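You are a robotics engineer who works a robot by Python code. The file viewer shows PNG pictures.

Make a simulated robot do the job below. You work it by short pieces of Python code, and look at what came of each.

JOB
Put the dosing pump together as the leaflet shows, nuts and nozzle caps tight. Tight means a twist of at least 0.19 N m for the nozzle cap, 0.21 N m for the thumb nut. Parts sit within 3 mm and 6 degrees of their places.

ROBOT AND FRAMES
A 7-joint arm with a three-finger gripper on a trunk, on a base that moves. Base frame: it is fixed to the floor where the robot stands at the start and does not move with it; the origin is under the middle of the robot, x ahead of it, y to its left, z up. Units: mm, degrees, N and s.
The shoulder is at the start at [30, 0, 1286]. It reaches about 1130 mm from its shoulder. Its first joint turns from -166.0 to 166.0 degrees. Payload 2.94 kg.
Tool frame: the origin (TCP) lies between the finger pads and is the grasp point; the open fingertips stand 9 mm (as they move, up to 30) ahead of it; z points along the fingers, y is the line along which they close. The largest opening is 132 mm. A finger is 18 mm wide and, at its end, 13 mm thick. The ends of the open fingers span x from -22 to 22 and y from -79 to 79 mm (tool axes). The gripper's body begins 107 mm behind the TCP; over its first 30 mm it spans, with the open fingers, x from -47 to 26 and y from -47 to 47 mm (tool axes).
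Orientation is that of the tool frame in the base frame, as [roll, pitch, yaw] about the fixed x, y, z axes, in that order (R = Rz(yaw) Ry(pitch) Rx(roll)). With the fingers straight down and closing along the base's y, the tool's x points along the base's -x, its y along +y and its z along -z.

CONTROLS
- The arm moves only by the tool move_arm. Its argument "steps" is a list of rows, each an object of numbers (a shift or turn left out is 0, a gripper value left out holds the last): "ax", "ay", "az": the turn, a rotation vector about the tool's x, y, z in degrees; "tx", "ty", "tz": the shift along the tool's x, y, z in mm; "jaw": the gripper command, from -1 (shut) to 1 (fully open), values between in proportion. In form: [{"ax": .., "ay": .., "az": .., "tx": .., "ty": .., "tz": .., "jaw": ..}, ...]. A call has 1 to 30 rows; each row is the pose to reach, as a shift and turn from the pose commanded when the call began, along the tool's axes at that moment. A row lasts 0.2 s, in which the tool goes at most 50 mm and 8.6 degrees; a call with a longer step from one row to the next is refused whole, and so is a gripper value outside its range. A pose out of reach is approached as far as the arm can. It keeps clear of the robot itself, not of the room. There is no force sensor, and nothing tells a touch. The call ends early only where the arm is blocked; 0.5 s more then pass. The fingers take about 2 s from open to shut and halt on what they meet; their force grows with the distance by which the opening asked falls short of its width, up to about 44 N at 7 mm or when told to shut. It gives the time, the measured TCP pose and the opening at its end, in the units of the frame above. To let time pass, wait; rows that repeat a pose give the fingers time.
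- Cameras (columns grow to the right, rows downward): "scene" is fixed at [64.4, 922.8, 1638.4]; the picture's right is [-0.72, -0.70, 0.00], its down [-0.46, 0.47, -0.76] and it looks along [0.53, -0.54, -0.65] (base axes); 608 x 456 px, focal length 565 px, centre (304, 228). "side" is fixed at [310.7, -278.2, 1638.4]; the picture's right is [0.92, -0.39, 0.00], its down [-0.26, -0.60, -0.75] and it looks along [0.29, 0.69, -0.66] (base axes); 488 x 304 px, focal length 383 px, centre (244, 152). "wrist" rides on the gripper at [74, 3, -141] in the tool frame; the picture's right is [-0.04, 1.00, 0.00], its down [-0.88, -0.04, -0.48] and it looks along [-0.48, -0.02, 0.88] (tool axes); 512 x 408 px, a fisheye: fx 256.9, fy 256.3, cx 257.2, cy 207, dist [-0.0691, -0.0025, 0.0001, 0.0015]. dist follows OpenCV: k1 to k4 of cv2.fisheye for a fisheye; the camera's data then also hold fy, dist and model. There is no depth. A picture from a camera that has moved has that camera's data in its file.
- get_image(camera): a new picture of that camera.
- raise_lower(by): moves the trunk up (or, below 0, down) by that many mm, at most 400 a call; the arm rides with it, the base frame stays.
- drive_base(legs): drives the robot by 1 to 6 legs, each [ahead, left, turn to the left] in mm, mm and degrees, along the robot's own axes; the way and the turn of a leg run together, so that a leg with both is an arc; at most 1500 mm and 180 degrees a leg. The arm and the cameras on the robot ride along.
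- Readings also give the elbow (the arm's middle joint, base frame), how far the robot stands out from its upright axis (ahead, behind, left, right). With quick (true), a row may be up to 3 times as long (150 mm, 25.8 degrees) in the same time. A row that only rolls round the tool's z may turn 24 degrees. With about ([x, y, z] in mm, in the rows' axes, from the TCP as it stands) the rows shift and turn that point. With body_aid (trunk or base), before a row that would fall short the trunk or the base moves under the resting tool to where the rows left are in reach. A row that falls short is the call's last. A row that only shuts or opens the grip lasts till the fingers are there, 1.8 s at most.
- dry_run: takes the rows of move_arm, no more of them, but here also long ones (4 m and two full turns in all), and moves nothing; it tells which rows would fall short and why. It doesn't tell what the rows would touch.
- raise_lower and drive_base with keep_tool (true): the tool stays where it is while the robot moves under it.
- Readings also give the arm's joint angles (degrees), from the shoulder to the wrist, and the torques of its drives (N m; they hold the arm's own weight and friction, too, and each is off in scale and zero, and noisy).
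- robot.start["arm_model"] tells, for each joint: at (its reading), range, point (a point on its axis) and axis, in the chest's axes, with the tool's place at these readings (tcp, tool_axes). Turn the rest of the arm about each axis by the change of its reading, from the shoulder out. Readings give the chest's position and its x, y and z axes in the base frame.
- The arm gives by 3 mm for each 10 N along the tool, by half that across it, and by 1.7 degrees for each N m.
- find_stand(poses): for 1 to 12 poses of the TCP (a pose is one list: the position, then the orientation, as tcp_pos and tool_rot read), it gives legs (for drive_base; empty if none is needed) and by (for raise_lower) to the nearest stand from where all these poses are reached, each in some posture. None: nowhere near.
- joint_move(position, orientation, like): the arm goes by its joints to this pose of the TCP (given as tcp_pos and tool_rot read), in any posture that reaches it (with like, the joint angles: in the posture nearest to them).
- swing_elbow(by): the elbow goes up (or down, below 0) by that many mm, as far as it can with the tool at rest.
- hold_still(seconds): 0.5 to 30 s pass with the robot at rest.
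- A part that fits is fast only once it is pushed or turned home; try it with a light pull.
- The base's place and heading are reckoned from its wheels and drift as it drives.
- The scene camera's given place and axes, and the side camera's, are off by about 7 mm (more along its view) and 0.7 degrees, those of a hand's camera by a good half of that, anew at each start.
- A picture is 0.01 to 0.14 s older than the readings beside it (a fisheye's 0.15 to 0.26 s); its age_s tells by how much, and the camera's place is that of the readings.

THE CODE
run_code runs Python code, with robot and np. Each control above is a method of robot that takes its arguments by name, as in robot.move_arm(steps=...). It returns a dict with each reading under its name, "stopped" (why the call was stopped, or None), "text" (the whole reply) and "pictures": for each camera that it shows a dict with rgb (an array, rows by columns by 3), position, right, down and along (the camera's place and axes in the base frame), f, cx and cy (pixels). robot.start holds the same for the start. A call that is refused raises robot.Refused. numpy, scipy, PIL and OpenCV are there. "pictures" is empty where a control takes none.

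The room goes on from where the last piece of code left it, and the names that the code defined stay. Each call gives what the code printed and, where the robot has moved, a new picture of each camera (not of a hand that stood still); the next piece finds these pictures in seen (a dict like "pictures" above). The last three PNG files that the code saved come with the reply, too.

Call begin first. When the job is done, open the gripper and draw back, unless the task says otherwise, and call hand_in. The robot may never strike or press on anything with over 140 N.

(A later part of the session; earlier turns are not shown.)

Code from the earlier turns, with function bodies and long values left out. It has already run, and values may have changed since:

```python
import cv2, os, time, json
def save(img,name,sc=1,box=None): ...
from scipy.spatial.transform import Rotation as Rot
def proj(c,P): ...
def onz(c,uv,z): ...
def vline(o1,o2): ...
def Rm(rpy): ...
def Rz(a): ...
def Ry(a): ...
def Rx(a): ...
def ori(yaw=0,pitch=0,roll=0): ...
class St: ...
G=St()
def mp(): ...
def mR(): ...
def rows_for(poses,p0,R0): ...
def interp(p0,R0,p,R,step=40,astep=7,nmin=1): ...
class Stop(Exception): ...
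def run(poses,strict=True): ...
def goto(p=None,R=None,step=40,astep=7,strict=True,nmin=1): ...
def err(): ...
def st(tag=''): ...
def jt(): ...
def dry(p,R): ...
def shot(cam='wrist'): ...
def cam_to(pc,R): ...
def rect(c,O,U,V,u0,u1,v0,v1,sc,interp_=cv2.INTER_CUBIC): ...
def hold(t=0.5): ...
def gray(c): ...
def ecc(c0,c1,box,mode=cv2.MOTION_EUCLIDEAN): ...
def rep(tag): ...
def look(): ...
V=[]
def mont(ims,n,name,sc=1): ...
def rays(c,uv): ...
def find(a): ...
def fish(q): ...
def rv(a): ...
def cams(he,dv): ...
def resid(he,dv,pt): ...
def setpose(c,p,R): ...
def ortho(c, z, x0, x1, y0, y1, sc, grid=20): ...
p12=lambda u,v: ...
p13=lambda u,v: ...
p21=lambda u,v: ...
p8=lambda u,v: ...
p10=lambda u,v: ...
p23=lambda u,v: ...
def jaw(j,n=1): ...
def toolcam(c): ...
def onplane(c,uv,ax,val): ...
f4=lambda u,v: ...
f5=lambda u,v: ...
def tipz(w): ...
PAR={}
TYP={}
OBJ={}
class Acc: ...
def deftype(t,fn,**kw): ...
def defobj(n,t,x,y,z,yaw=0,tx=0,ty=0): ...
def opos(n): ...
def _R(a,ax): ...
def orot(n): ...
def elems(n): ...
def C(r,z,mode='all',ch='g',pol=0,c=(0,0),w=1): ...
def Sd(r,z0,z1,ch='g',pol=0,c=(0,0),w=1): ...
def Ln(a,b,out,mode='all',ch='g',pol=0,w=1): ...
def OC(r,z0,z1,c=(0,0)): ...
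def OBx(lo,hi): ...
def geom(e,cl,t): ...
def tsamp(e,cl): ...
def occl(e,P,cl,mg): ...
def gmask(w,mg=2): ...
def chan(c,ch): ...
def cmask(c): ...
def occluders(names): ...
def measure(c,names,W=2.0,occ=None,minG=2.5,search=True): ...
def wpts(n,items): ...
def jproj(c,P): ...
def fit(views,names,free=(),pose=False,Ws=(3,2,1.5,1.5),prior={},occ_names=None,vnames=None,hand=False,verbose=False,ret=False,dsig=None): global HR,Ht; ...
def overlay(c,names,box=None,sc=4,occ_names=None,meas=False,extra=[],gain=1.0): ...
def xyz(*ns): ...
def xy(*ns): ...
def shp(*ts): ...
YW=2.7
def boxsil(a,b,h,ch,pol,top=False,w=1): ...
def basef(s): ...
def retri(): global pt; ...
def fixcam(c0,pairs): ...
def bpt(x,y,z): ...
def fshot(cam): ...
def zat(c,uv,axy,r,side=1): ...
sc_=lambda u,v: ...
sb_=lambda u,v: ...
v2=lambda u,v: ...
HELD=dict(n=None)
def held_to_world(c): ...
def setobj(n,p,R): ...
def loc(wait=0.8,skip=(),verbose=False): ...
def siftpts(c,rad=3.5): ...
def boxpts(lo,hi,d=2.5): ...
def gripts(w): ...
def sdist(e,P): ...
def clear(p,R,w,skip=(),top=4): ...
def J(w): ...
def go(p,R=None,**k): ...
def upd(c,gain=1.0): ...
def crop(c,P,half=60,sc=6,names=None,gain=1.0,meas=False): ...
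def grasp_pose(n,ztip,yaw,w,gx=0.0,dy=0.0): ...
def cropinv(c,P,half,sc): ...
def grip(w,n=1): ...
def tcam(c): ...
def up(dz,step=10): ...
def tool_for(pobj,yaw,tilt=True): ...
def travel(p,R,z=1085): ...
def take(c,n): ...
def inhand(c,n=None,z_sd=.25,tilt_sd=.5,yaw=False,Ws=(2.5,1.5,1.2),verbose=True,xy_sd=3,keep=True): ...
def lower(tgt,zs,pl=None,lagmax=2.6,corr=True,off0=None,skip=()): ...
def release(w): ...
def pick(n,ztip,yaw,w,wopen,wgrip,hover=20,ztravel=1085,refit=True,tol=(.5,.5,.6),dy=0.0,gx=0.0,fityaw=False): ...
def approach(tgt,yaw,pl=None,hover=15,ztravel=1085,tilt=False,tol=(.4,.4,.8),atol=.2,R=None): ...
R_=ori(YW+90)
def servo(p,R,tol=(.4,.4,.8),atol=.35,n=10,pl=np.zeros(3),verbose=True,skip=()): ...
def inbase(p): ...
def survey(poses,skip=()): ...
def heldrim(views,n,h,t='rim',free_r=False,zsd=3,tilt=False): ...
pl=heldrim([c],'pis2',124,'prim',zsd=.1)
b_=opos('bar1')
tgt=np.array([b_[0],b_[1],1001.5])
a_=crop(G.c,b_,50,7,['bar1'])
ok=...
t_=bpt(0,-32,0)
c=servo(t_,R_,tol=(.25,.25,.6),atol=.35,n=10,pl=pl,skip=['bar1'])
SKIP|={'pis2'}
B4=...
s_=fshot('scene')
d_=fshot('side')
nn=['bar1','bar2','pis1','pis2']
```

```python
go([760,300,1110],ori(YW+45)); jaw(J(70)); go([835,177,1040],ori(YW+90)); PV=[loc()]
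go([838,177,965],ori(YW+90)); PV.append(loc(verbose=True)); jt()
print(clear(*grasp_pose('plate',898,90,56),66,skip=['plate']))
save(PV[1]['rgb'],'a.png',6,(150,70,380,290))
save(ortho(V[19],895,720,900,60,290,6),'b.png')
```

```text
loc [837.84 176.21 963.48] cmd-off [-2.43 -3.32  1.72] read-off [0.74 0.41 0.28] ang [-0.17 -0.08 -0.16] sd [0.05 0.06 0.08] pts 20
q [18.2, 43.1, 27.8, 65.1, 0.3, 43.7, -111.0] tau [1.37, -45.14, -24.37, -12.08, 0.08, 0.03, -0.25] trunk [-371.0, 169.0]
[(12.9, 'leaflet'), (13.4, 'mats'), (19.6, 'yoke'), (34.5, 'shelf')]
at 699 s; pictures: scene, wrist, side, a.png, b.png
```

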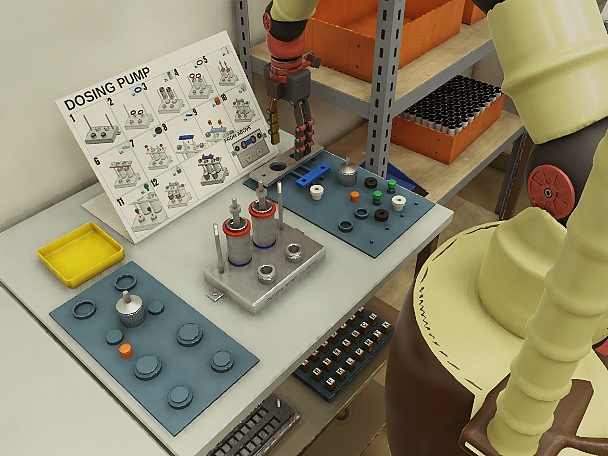

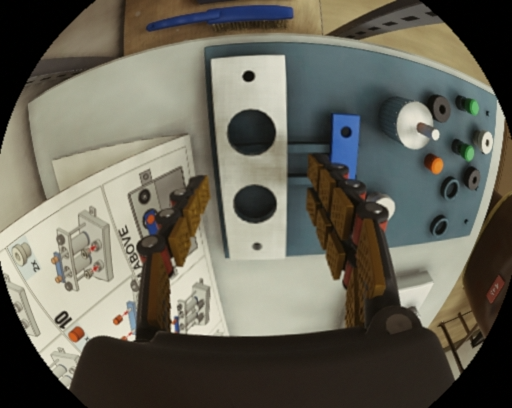

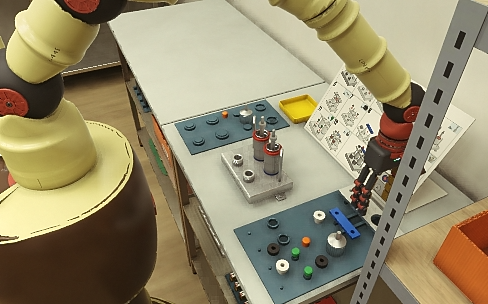

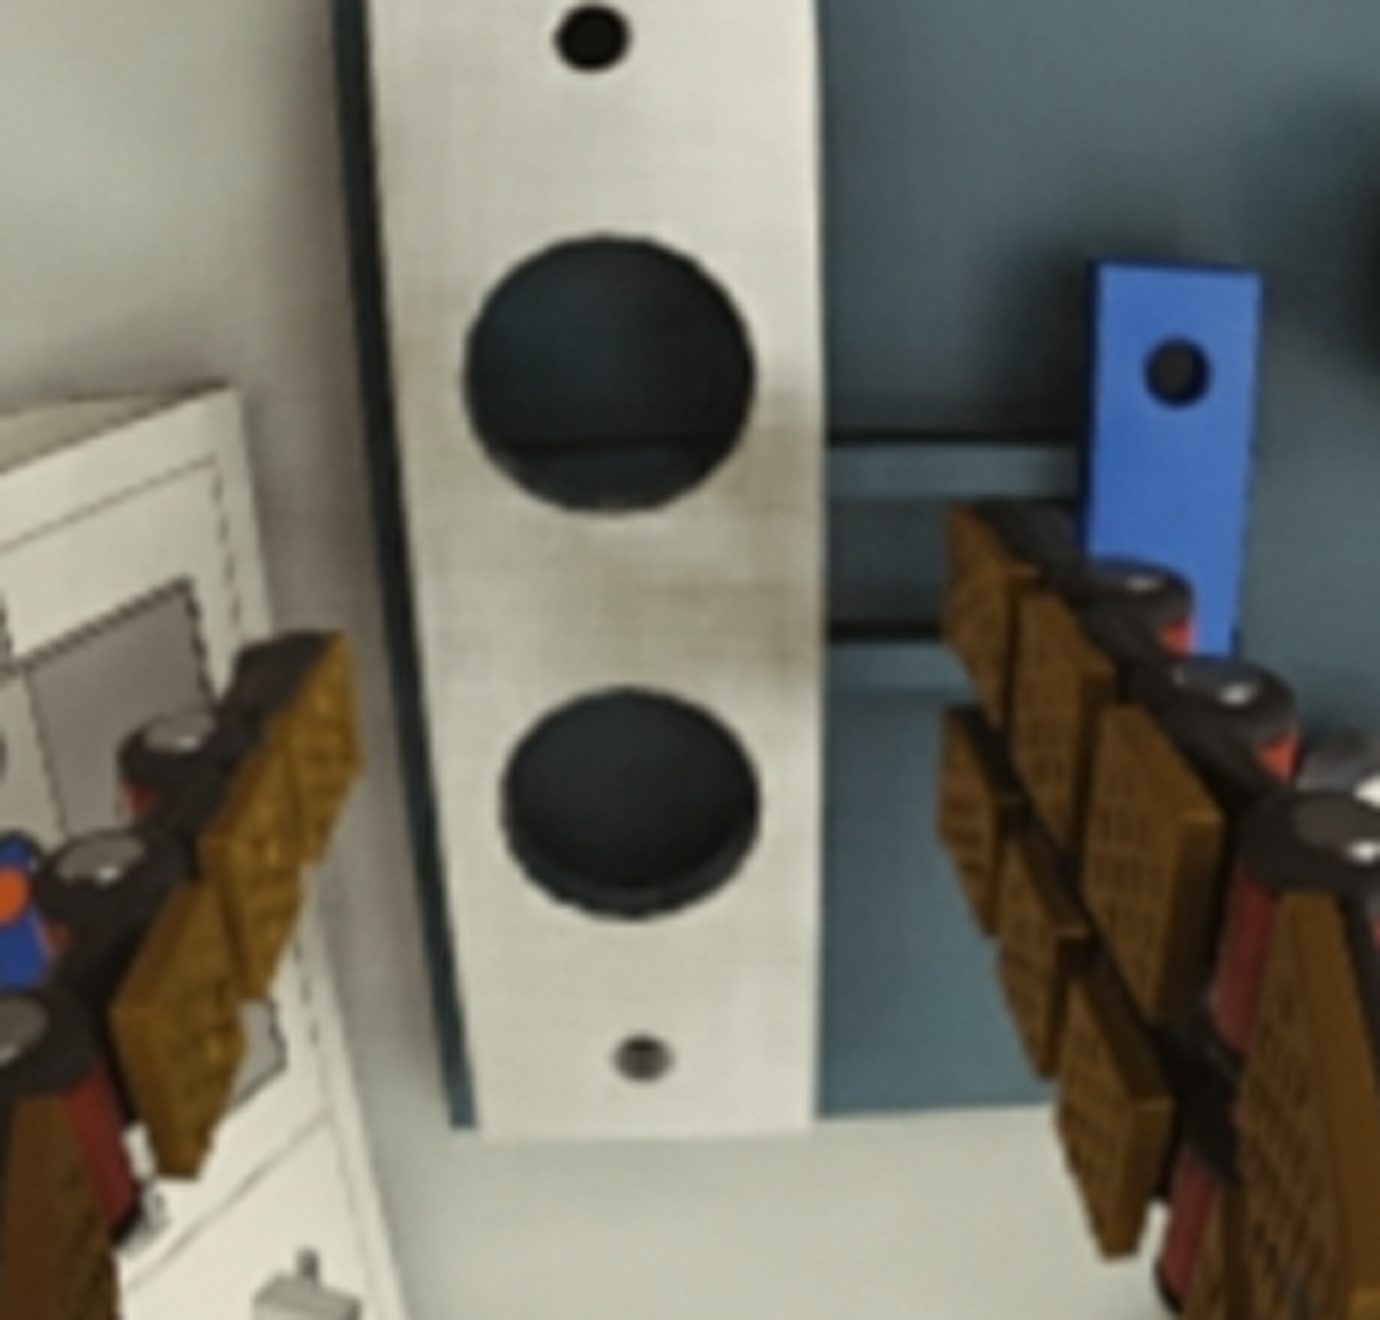

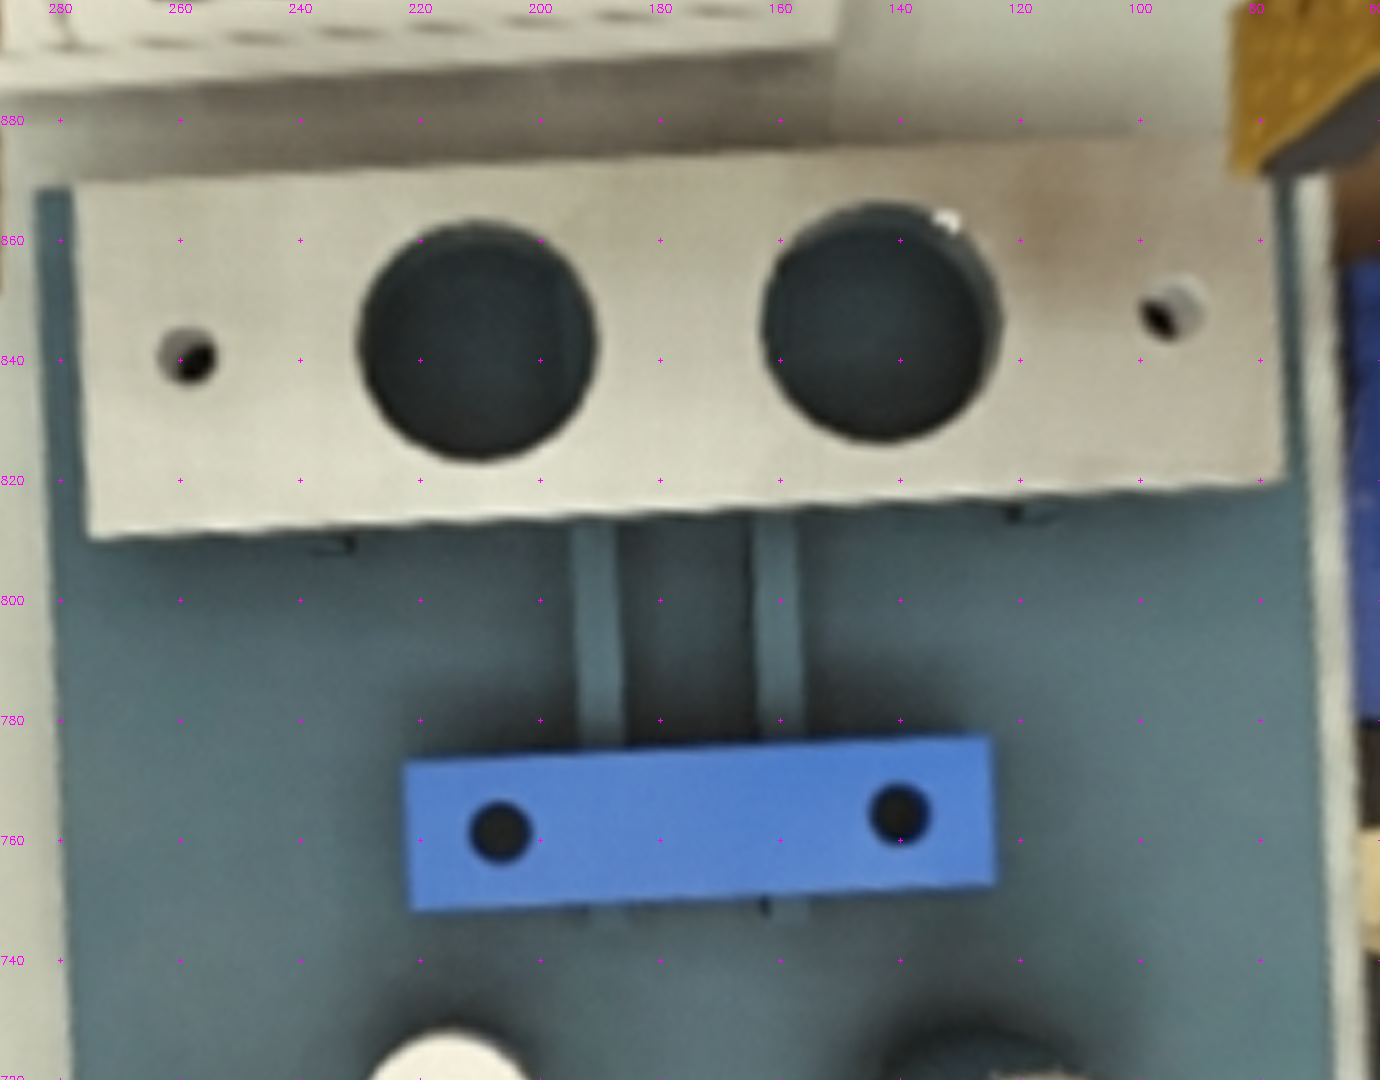

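```python
fa=lambda u,v:(150+(u+.5)/6-.5,70+(v+.5)/6-.5)
for z in (894,897,900): print(z,[onz(PV[1],fa(880,v),z)[:2] for v in (445,498,641,690)], onz(V[19],proj(V[19],[800,194.5,895]),z)[1],onz(V[19],proj(V[19],[800,156.5,895]),z)[1])
deftype('rails',lambda s:[OBx((-45,k*15.2-4,-12),(78,k*15.2+4,0)) for k in(-1,1)]); defobj('rails','rails',790,175.3,897.7,YW)
print(clear(*grasp_pose('plate',895,-90,56),65,skip=['plate']))
go([835,177,1010]); go([820,190,1030],ori(YW)); go([835,177,1010],ori(YW-90)); jaw(J(65))
p,R=grasp_pose('plate',895,-90,56); R=ori(PAR['plate:yaw']-90)
go(p+[0,0,18],R); c=servo(p+[0,0,18],R,tol=(.5,.5,1)); jt()
save(crop(c,opos('plate'),110,5,['plate']),'a.png')
```

```text
894 [array([804.45, 157.4 ]), array([804.05, 165.34]), array([802.76, 187.55]), array([802.24, 195.5 ])] 194.51076751515532 156.34468694028402
897 [array([804.92, 156.64]), array([804.52, 164.47]), array([803.25, 186.36]), array([802.74, 194.19])] 194.47846496968938 156.810626119432
900 [array([805.38, 155.88]), array([805.  , 163.59]), array([803.74, 185.17]), array([803.24, 192.89])] 194.44616242422344 157.27656529857995
[(2.1, 'rails'), (10.3, 'mats'), (11.7, 'leaflet'), (19.4, 'yoke')]
servo 5 ok e [ 0.03 -0.39  0.2 ] a [ 0.17 -0.24  0.12] off [-4.18 -1.11  3.19] sd [0.04 0.05 0.07]
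q [18.1, 45.6, 27.8, 63.5, 0.3, 42.9, 69.2] tau [1.26, -45.86, -24.25, -12.08, 0.15, -0.1, -0.24] trunk [-371.0, 169.0]
at 714 s; pictures: scene, wrist, side, a.png
```

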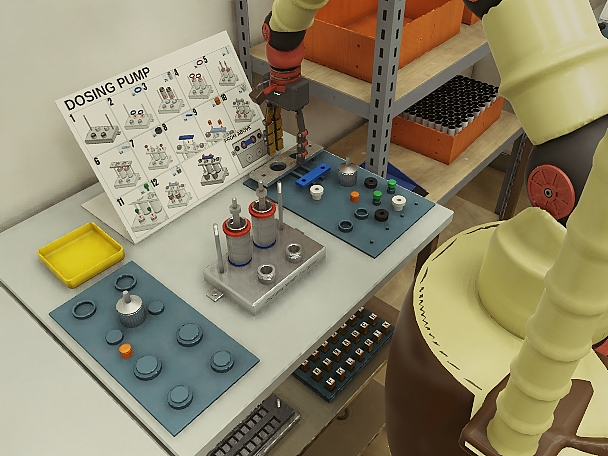

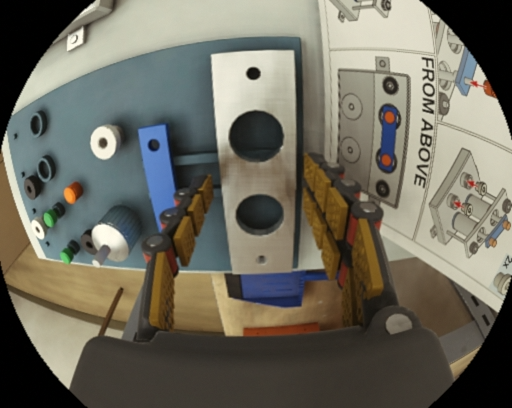

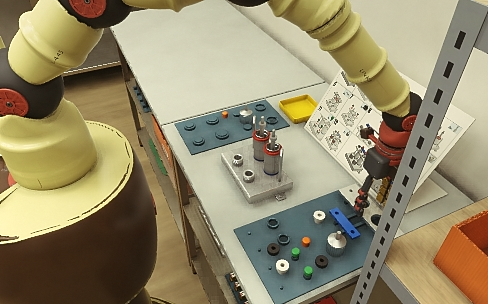

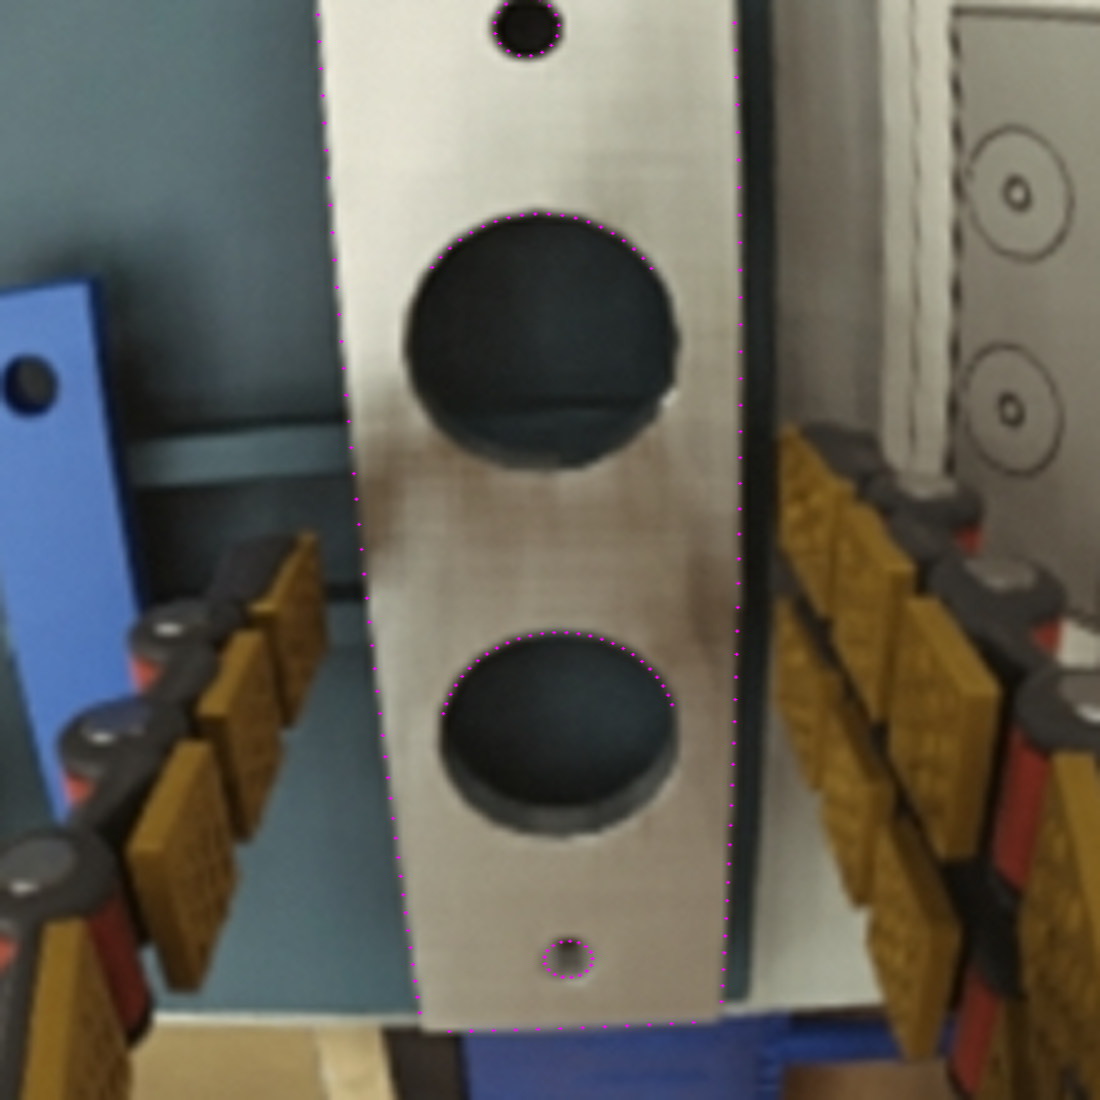

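```python
go(p+[0,0,5],R,step=6); c=servo(p+[0,0,5],R,tol=(.5,.5,.8)); go(p,R,step=3); c=servo(p,R,tol=(.5,.6,.6),n=6)
if G.ok:
    grip(47); c=loc(skip=['plate']); take(c,'plate'); print('expected',HELD['p'],PAR['plate:yaw']); inhand(c,yaw=True); jt()
    up(8,3); up(22,10); c=loc(verbose=True); inhand(c,yaw=True,z_sd=1,tilt_sd=2); jt()
    save(crop(c,opos('plate'),130,4,['plate']),'a.png')
```

```text
servo 2 ok e [ 0.1  -0.26 -0.35] a [-0.05  0.2   0.1 ] off [-3.66 -0.82  3.53] sd [0.04 0.05 0.07]
servo 2 ok e [-0.02  0.05  0.4 ] a [-0.09  0.21  0.14] off [-4.79 -0.41  4.09] sd [0.04 0.04 0.07]
expected [ 0.14 -1.03 18.23] 2.5623276431902386
inhand plate [ 0.57  0.72 18.48] d [0.42 1.74 0.25] tilt [ 0.03 -0.56] yaw 89.91 sd [0.07 0.04 0.13 0.36 0.11 0.04] n 178 mad 0.19 w 55.5
q [18.2, 47.2, 28.0, 62.6, 0.6, 41.8, 69.0] tau [2.22, -45.65, -21.99, -9.52, -0.17, 0.43, -0.16] trunk [-371.0, 169.0]
loc [842.16 176.12 953.05] cmd-off [-2.52 -1.84  3.27] read-off [-0.64  0.92 -0.55] ang [ 0.23 -0.17  0.22] sd [0.07 0.05 0.08] pts 42
inhand plate [ 0.44  0.61 18.96] d [-0.12 -0.1   0.48] tilt [ 0.17 -0.84] yaw 89.94 sd [0.07 0.05 0.15 0.49 0.11 0.05] n 171 mad 0.21 w 55.5
q [18.2, 44.9, 27.3, 63.6, 0.4, 44.0, 69.1] tau [1.07, -47.4, -26.17, -13.07, 0.12, -0.12, -0.26] trunk [-371.0, 169.0]
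at 725 s; pictures: scene, wrist, side, a.png
```

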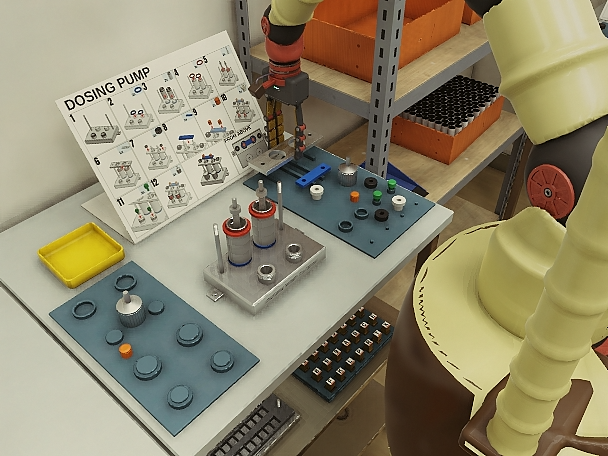

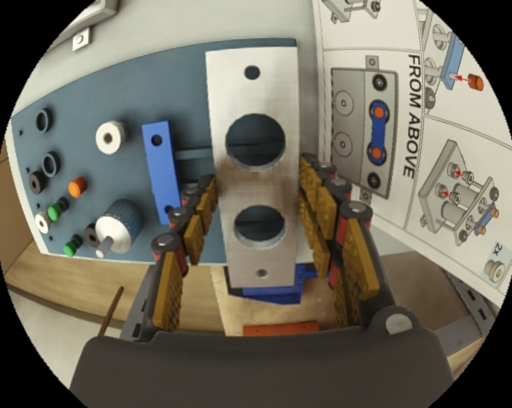

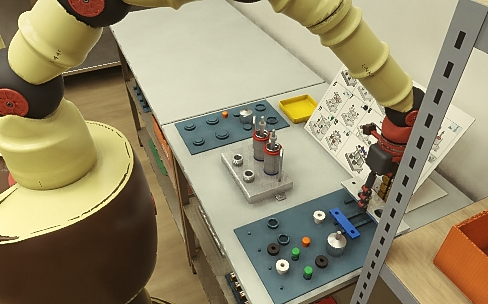

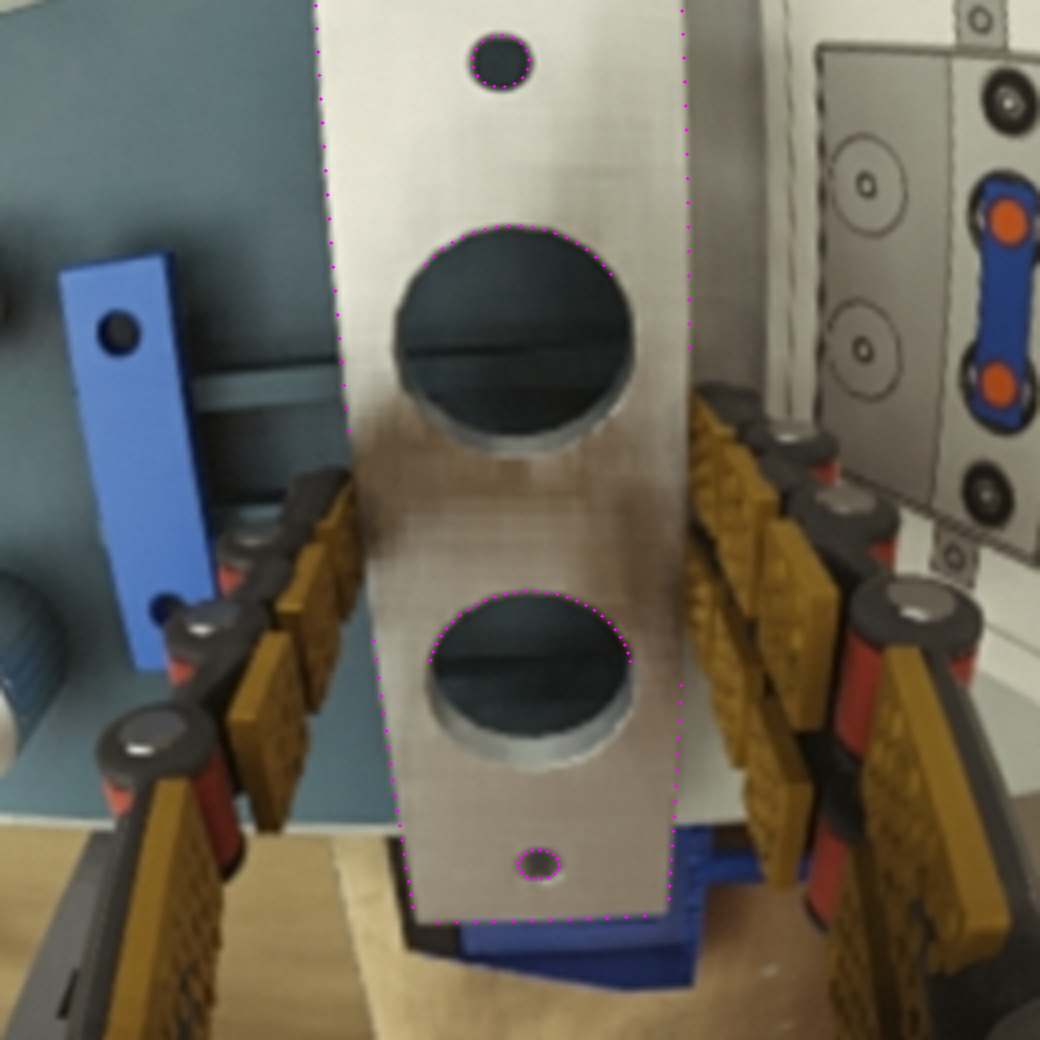

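```python
PAR['plate.h']=9
Rp=orot('base')@HELD['R'].T; print(Rot.from_matrix(Rp@ori(YW-90).T).as_rotvec(degrees=True))
def aim(z,Rt,pl=None,dx=0,dy=0):
    t=bpt(dx,dy,0); t[2]=z; return t,t-Rt@(HELD['p'] if pl is None else pl)
q=G.p+G.off; go([q[0]-20,q[1],1000],step=20); go([790,200,1115],step=30)
t,p=aim(1080,Rp); go([p[0],p[1],1115],Rp,step=30); go(p,Rp,step=15)
c=servo(t,Rp,tol=(1,1,1.5),atol=(.3,.3,.15),pl=HELD['p'],skip=['bar1','bar2']); inhand(c,yaw=True,z_sd=1,tilt_sd=2,keep=False)
t,p=aim(1038,Rp); print(clear(p,Rp,55.5)); go(p,Rp,step=10)
c=servo(t,Rp,tol=(.3,.3,.8),atol=(.25,.25,.1),pl=HELD['p'],skip=['bar1','bar2']); jt()
s_=fshot('scene'); d_=fshot('side')
save(overlay(c,['plate','base'],(170,20,350,310),5,occ_names=list(OBJ)),'a.png')
save(np.hstack([crop(s_,opos('plate'),60,7,['plate']),crop(d_,opos('plate'),42,10,['plate'])]),'b.png')
```

```text
[ 0.83  0.21 -0.02]
servo 2 ok e [ 0.63 -0.86  0.31] a [-0.    0.14 -0.01] off [-3.98  0.46  2.87] sd [0.17 0.13 0.1 ]
inhand plate [ 0.36  0.55 19.68] d [-0.08 -0.07  0.72] tilt [ 0.09 -1.33] yaw 90.02 sd [0.08 0.06 0.18 0.63 0.12 0.05] n 146 mad 0.23 w 55.5
[(19.5, 'pis1'), (20.0, 'pis2'), (32.5, 'bar1'), (33.5, 'bar2')]
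servo 10 NOT OK e [ 0.59 -0.41  0.41] a [-0.11 -0.36 -0.01] off [-3.36 -1.33  3.23] sd [0.14 0.11 0.09]
q [-4.0, 10.3, 37.5, 98.1, 1.5, 33.8, 90.4] tau [1.21, -32.13, -21.68, -11.04, 0.14, -0.12, -0.26] trunk [-371.0, 169.0]
at 749 s; pictures: scene, wrist, side, a.png, b.png
```

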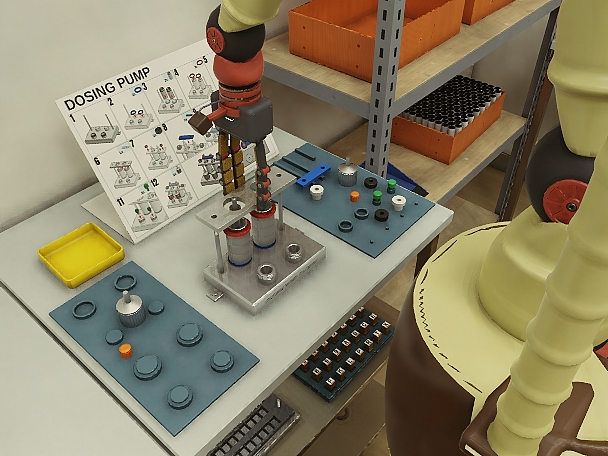

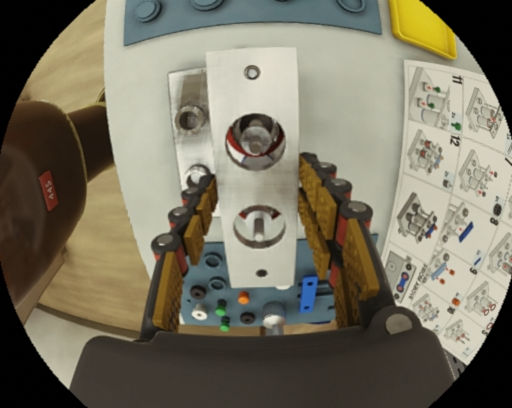

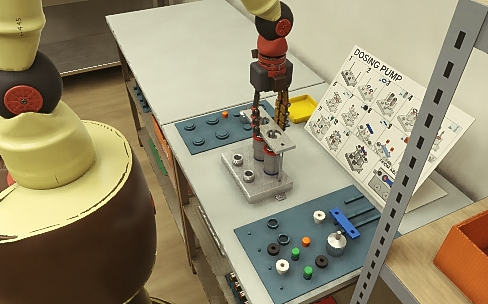

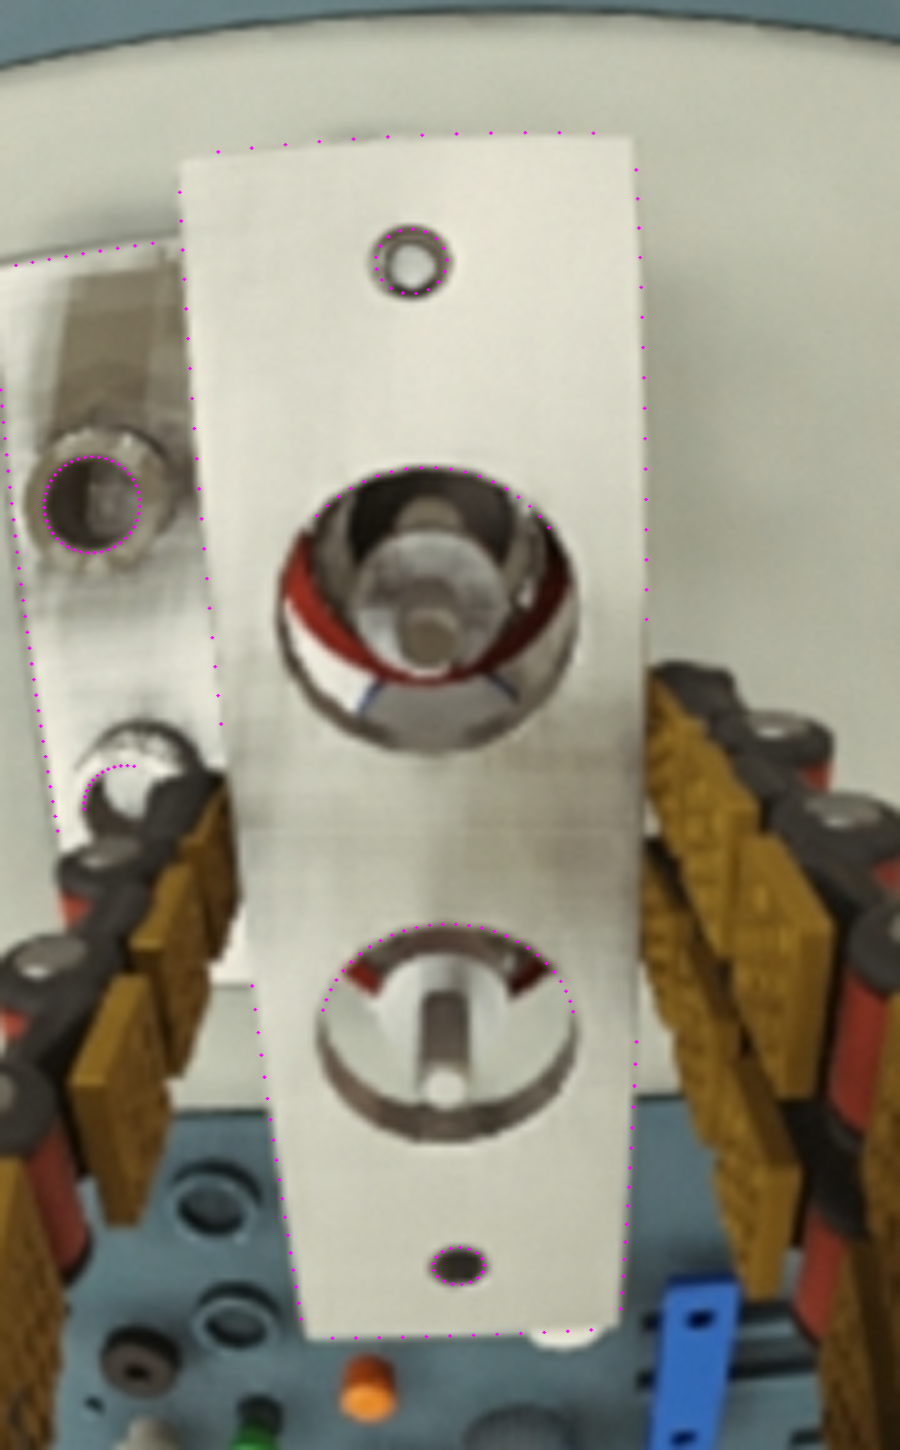

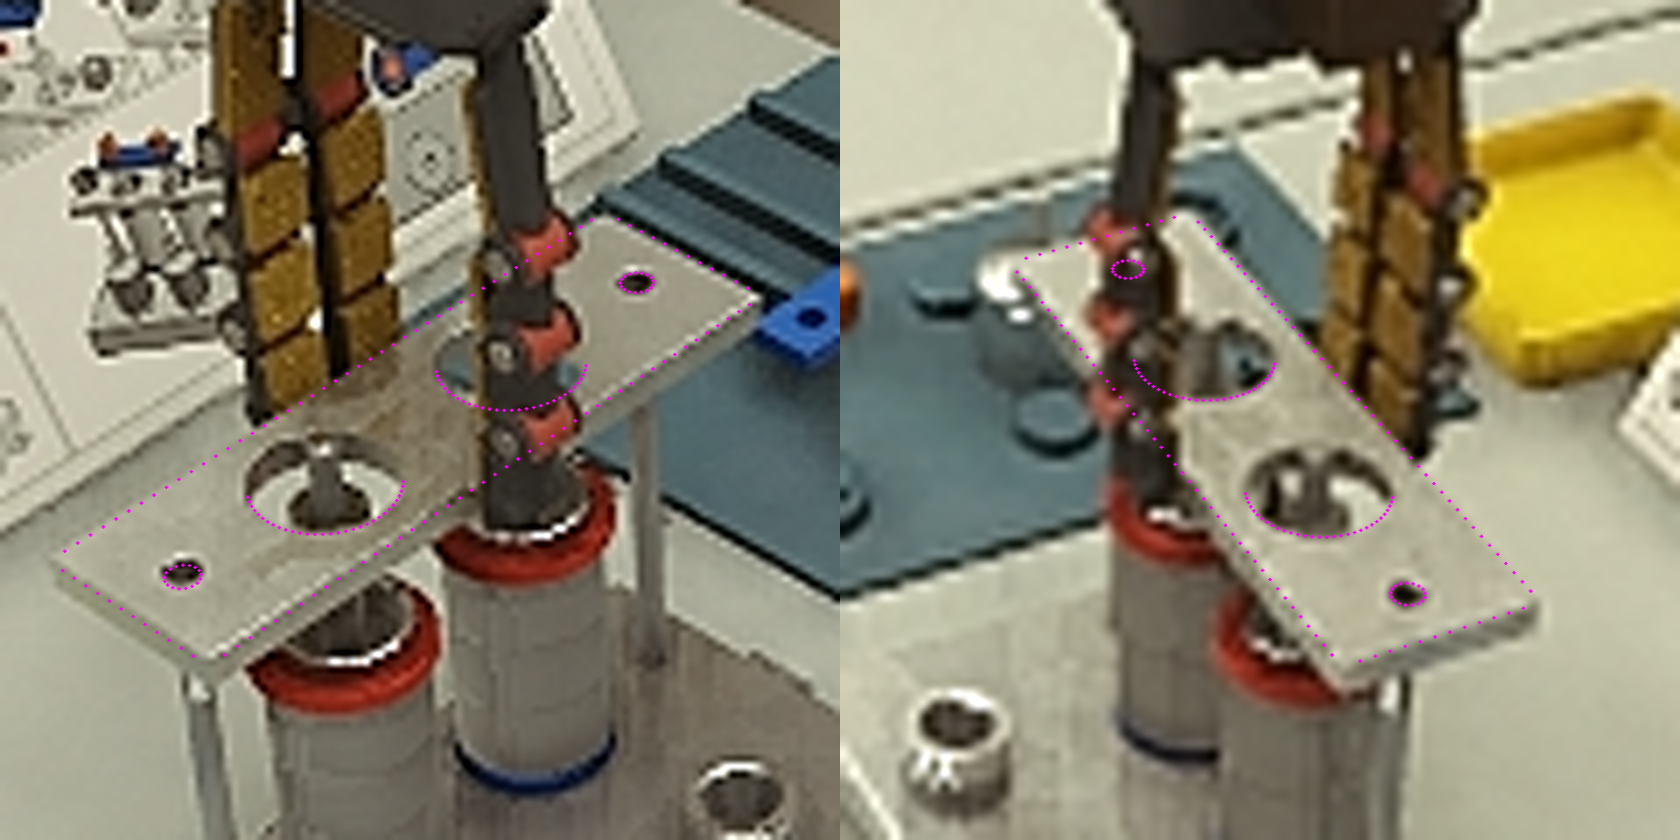

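```python
def addgmask(v,c,w,mg=2):
    "mask the gripper in a fixed camera"
    m=np.full(v['rgb'].shape[:2],255,np.uint8); P=gripts(w)@c['R'].T+c['P']
    for u,w_ in np.round(proj(v,P)).astype(int): cv2.circle(m,(int(u),int(w_)),mg,0,-1)
    v['mask']=m; return v
held_to_world(c); p0=opos('plate'); print('pred',inbase(p0),[PAR['plate:'+k] for k in('tx','ty','yaw')])
TYP['plate']=lambda s:boxsil(s.a,s.b,s.h,'g',0,top=True)+[C(s.ri,0,'all','g',-1,c=(0,k*s.d)) for k in(-1,1)]+[C(s.rs,0,'all','g',-1,c=(0,k*s.e),w=1.5) for k in(-1,1)]+[OBx((-s.a,-s.b,-s.h),(s.a,s.b,0))]
PAR['plate.rs']=4.7; PAR['plate.ri']=19.0
addgmask(s_,c,55.5); addgmask(d_,c,55.5); c['mask']=gmask(55.5,0)
for vs in ([c],[s_,d_],[c,s_,d_]):
    held_to_world(c); fit(vs,['plate'],xyz('plate')+['plate:tx','plate:ty','plate:yaw'],Ws=(2,1.5,1.2),verbose=1); print(inbase(opos('plate')), 'holes',[inbase(opos('plate')+orot('plate')@[0,k*78,-9]) for k in(1,-1)])
    if len(vs)==1: Pw=(c['R'].T@(opos('plate')-c['P']),c['R'].T@orot('plate'))
# rod top through the hole
deftype('dot',lambda s:[C(s.r,0,'all','g',1)],r=3.1)
def rodtop(c,k=1):
    defobj('_d','dot',*bpt(0,78*k,112)); fit([c],['_d'],xy('_d')+['dot.r'],Ws=(1.5,1.2,1),occ_names=[]); q=opos('_d'); del OBJ['_d']; return q
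print('rod top seen at',inbase(rodtop(c)),PAR['dot.r'])
```

```text
pred [  0.57  -0.43 127.41] [-0.10861391135459803, -0.3555085138579223, 2.613991589777819]
plate   x=673.91(0.05) y=435.10(0.06) z=1038.70(0.16) tx=0.01(0.12) ty=0.17(0.49) yaw=2.64(0.04) n 254 mad 0.35 
[  0.61  -0.57 127.7 ] holes [array([  0.58,  77.43, 118.72]), array([  0.6 , -78.57, 118.67])]
plate   x=673.68(0.23) y=435.16(0.19) z=1039.12(0.21) tx=0.53(0.14) ty=-0.26(0.35) yaw=2.78(0.17) n 309 mad 0.12 
[  0.39  -0.5  128.11] holes [array([  0.22,  77.58, 119.82]), array([  0.65, -78.41, 118.4 ])]
plate   x=673.91(0.04) y=435.12(0.05) z=1039.02(0.09) tx=0.34(0.07) ty=-0.30(0.29) yaw=2.59(0.04) n 563 mad 0.20 
[  0.62  -0.55 128.01] holes [array([  0.71,  77.5 , 119.45]), array([  0.63, -78.5 , 118.57])]
rod top seen at [  0.53  77.64 112.  ] 2.90693586729662
at 749 s; pictures: none, as the robot has not moved
```

```python
HELD['p'],HELD['R']=c['R'].T@(opos('plate')-c['P']),c['R'].T@orot('plate'); HELD['p0'],HELD['R0']=HELD['p'].copy(),HELD['R'].copy()
G.c=c; tgt=bpt(.5,-.35,0); SK=['bar1','bar2']
ok=lower(tgt,[1035,1032.5,1030,1027,1021],lagmax=2.3,skip=SK)
c=G.c; s_=fshot('scene'); inhand(c,yaw=True,z_sd=1,tilt_sd=2,keep=False)
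save(np.hstack([crop(c,opos('plate')+[0,40,0],70,6,[]),crop(s_,opos('plate'),60,7,[])]),'a.png')
```

```text
z 1035.0 -> 1034.85 lag -0.15 exy [ 0.57 -0.05] offxy [-2.92 -1.32] ang [-0.23 -0.44  0.17] tau [-31.29, -22.37, -10.9] w 55.5
z 1032.5 -> 1032.58 lag 0.08 exy [-0.68  0.21] offxy [-3.79 -1.07] ang [-0.19 -0.48  0.19] tau [-31.69, -22.01, -10.79] w 55.5
z 1030.0 -> 1029.85 lag -0.15 exy [-0.48  0.18] offxy [-4.07 -0.96] ang [-0.19 -0.49  0.19] tau [-32.19, -22.3, -10.11] w 55.5
z 1027.0 -> 1025.79 lag -1.21 exy [-0.    0.03] offxy [-3.92 -0.98] ang [-0.19 -0.48  0.17] tau [-32.01, -21.86, -10.6] w 55.5
z 1021.0 -> 1020.27 lag -0.73 exy [-0.24 -0.41] offxy [-4.17 -1.42] ang [-0.2  -0.49  0.18] tau [-32.54, -21.61, -10.45] w 55.5
inhand plate [ 0.26  0.67 18.64] d [-0.07 -0.    0.28] tilt [ 0.15 -0.64] yaw 89.95 sd [0.07 0.05 0.17 0.52 0.13 0.04] n 243 mad 0.42 w 55.5
at 756 s; pictures: scene, wrist, side, a.png
```

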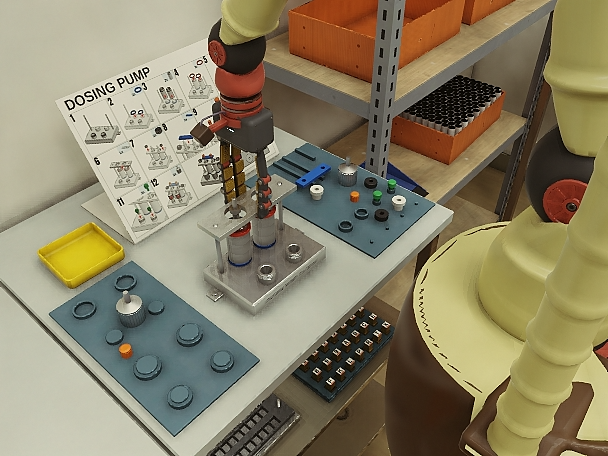

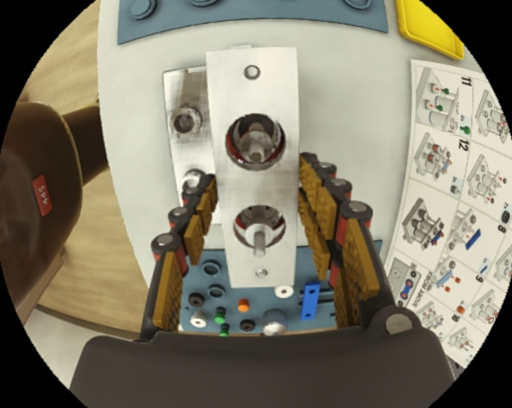

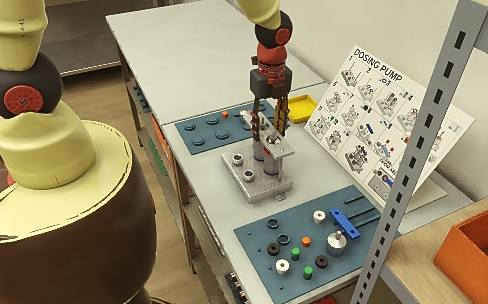

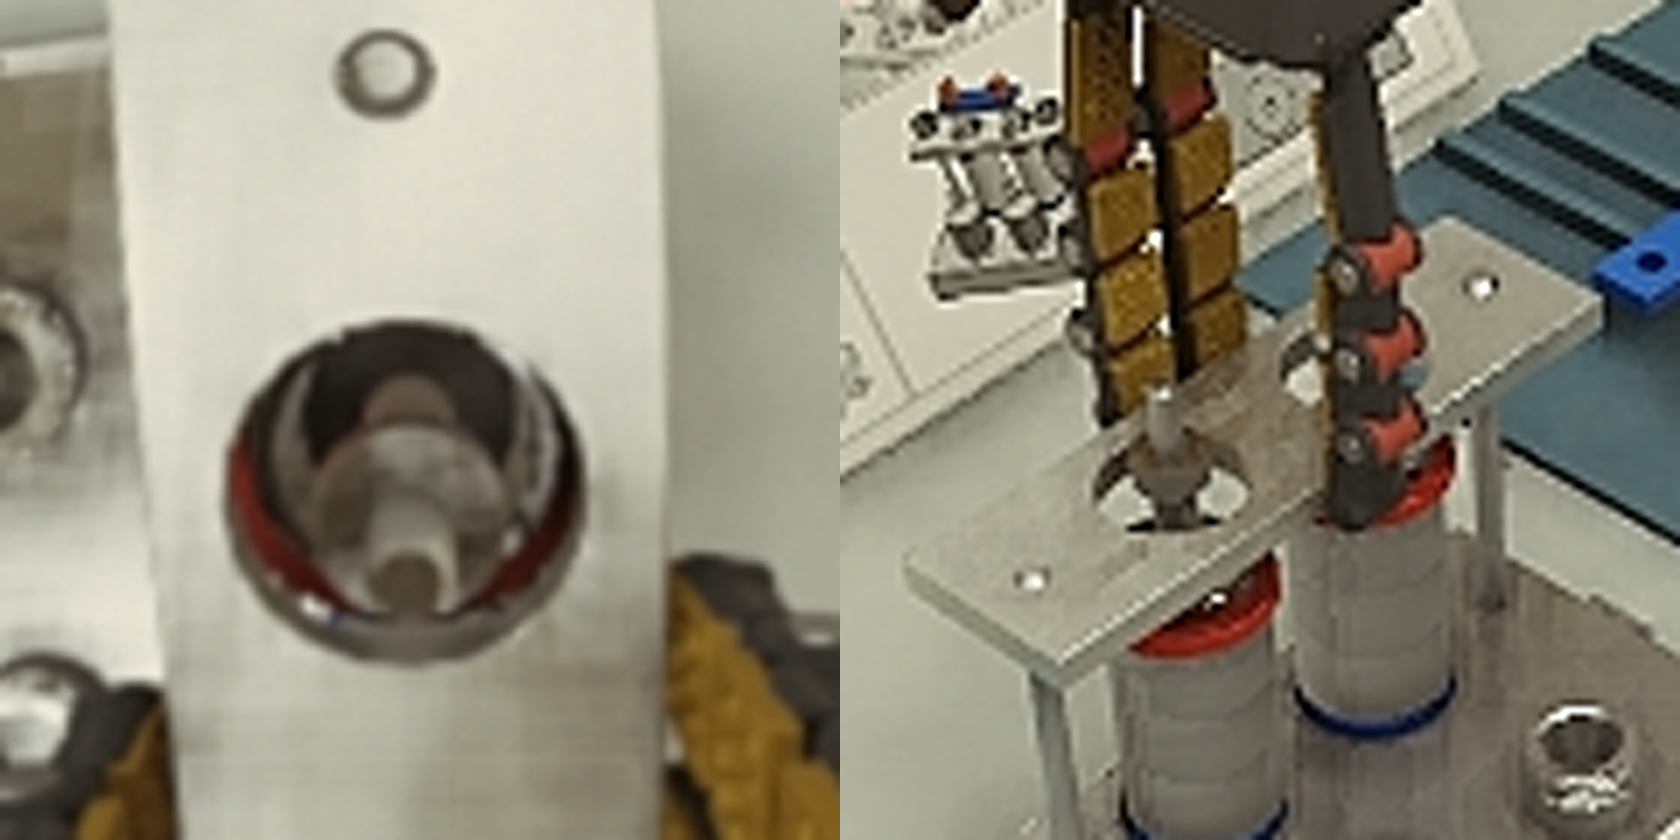

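```python
tgt=bpt(.25,-.2,0)
ok=lower(tgt,[1015,1010,1007,1004.5,1002.5,1000.5,999,997.5,996],lagmax=1.6,skip=SK,off0=G.off0)
c=G.c; s_=fshot('scene'); inhand(c,yaw=True,z_sd=1,tilt_sd=2,keep=False)
save(np.hstack([crop(c,opos('plate')+[0,10,0],70,6,[]),crop(s_,opos('plate'),60,7,[])]),'a.png')
```

```text
z 1015.0 -> 1013.78 lag -1.21 exy [-0.31  0.62] offxy [-4.33 -0.7 ] ang [0.   0.01 0.17] tau [-32.14, -21.75, -10.61] w 55.5
z 1010.0 -> 1009.21 lag -0.79 exy [0.62 0.5 ] offxy [-3.6  -0.37] ang [-0.01  0.06  0.09] tau [-32.52, -23.17, -11.59] w 55.5
z 1007.0 -> 1005.58 lag -1.42 exy [ 0.  -0.9] offxy [-3.8  -1.44] ang [ 0.02 -0.01  0.16] tau [-32.72, -21.65, -10.24] w 55.5
z 1004.5 -> 1003.78 lag -0.72 exy [-0.26  0.24] offxy [-4.08 -0.93] ang [ 0.01 -0.03  0.16] tau [-32.86, -21.72, -10.04] w 55.5
z 1002.5 -> 1001.89 lag -0.61 exy [-0.57 -0.2 ] offxy [-4.57 -1.16] ang [-0.09 -0.04  0.16] tau [-32.32, -21.28, -9.93] w 55.5
z 1000.5 -> 1001.59 lag 1.09 exy [-0.21 -0.05] offxy [-4.62 -1.08] ang [-0.32 -0.06  0.12] tau [-31.51, -20.55, -9.66] w 55.5
z 999.0 -> 1001.49 lag 2.49 exy [-0.11 -0.31] offxy [-4.69 -1.34] ang [-0.34 -0.14  0.14] tau [-29.68, -19.4, -9.2] w 55.5
contact
inhand plate [-0.01  0.77 18.9 ] d [-0.34  0.1   0.54] tilt [-0.96 -0.94] yaw 90.01 sd [0.07 0.06 0.15 0.64 0.13 0.04] n 214 mad 0.42 w 55.5
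at 766 s; pictures: scene, wrist, side, a.png
```

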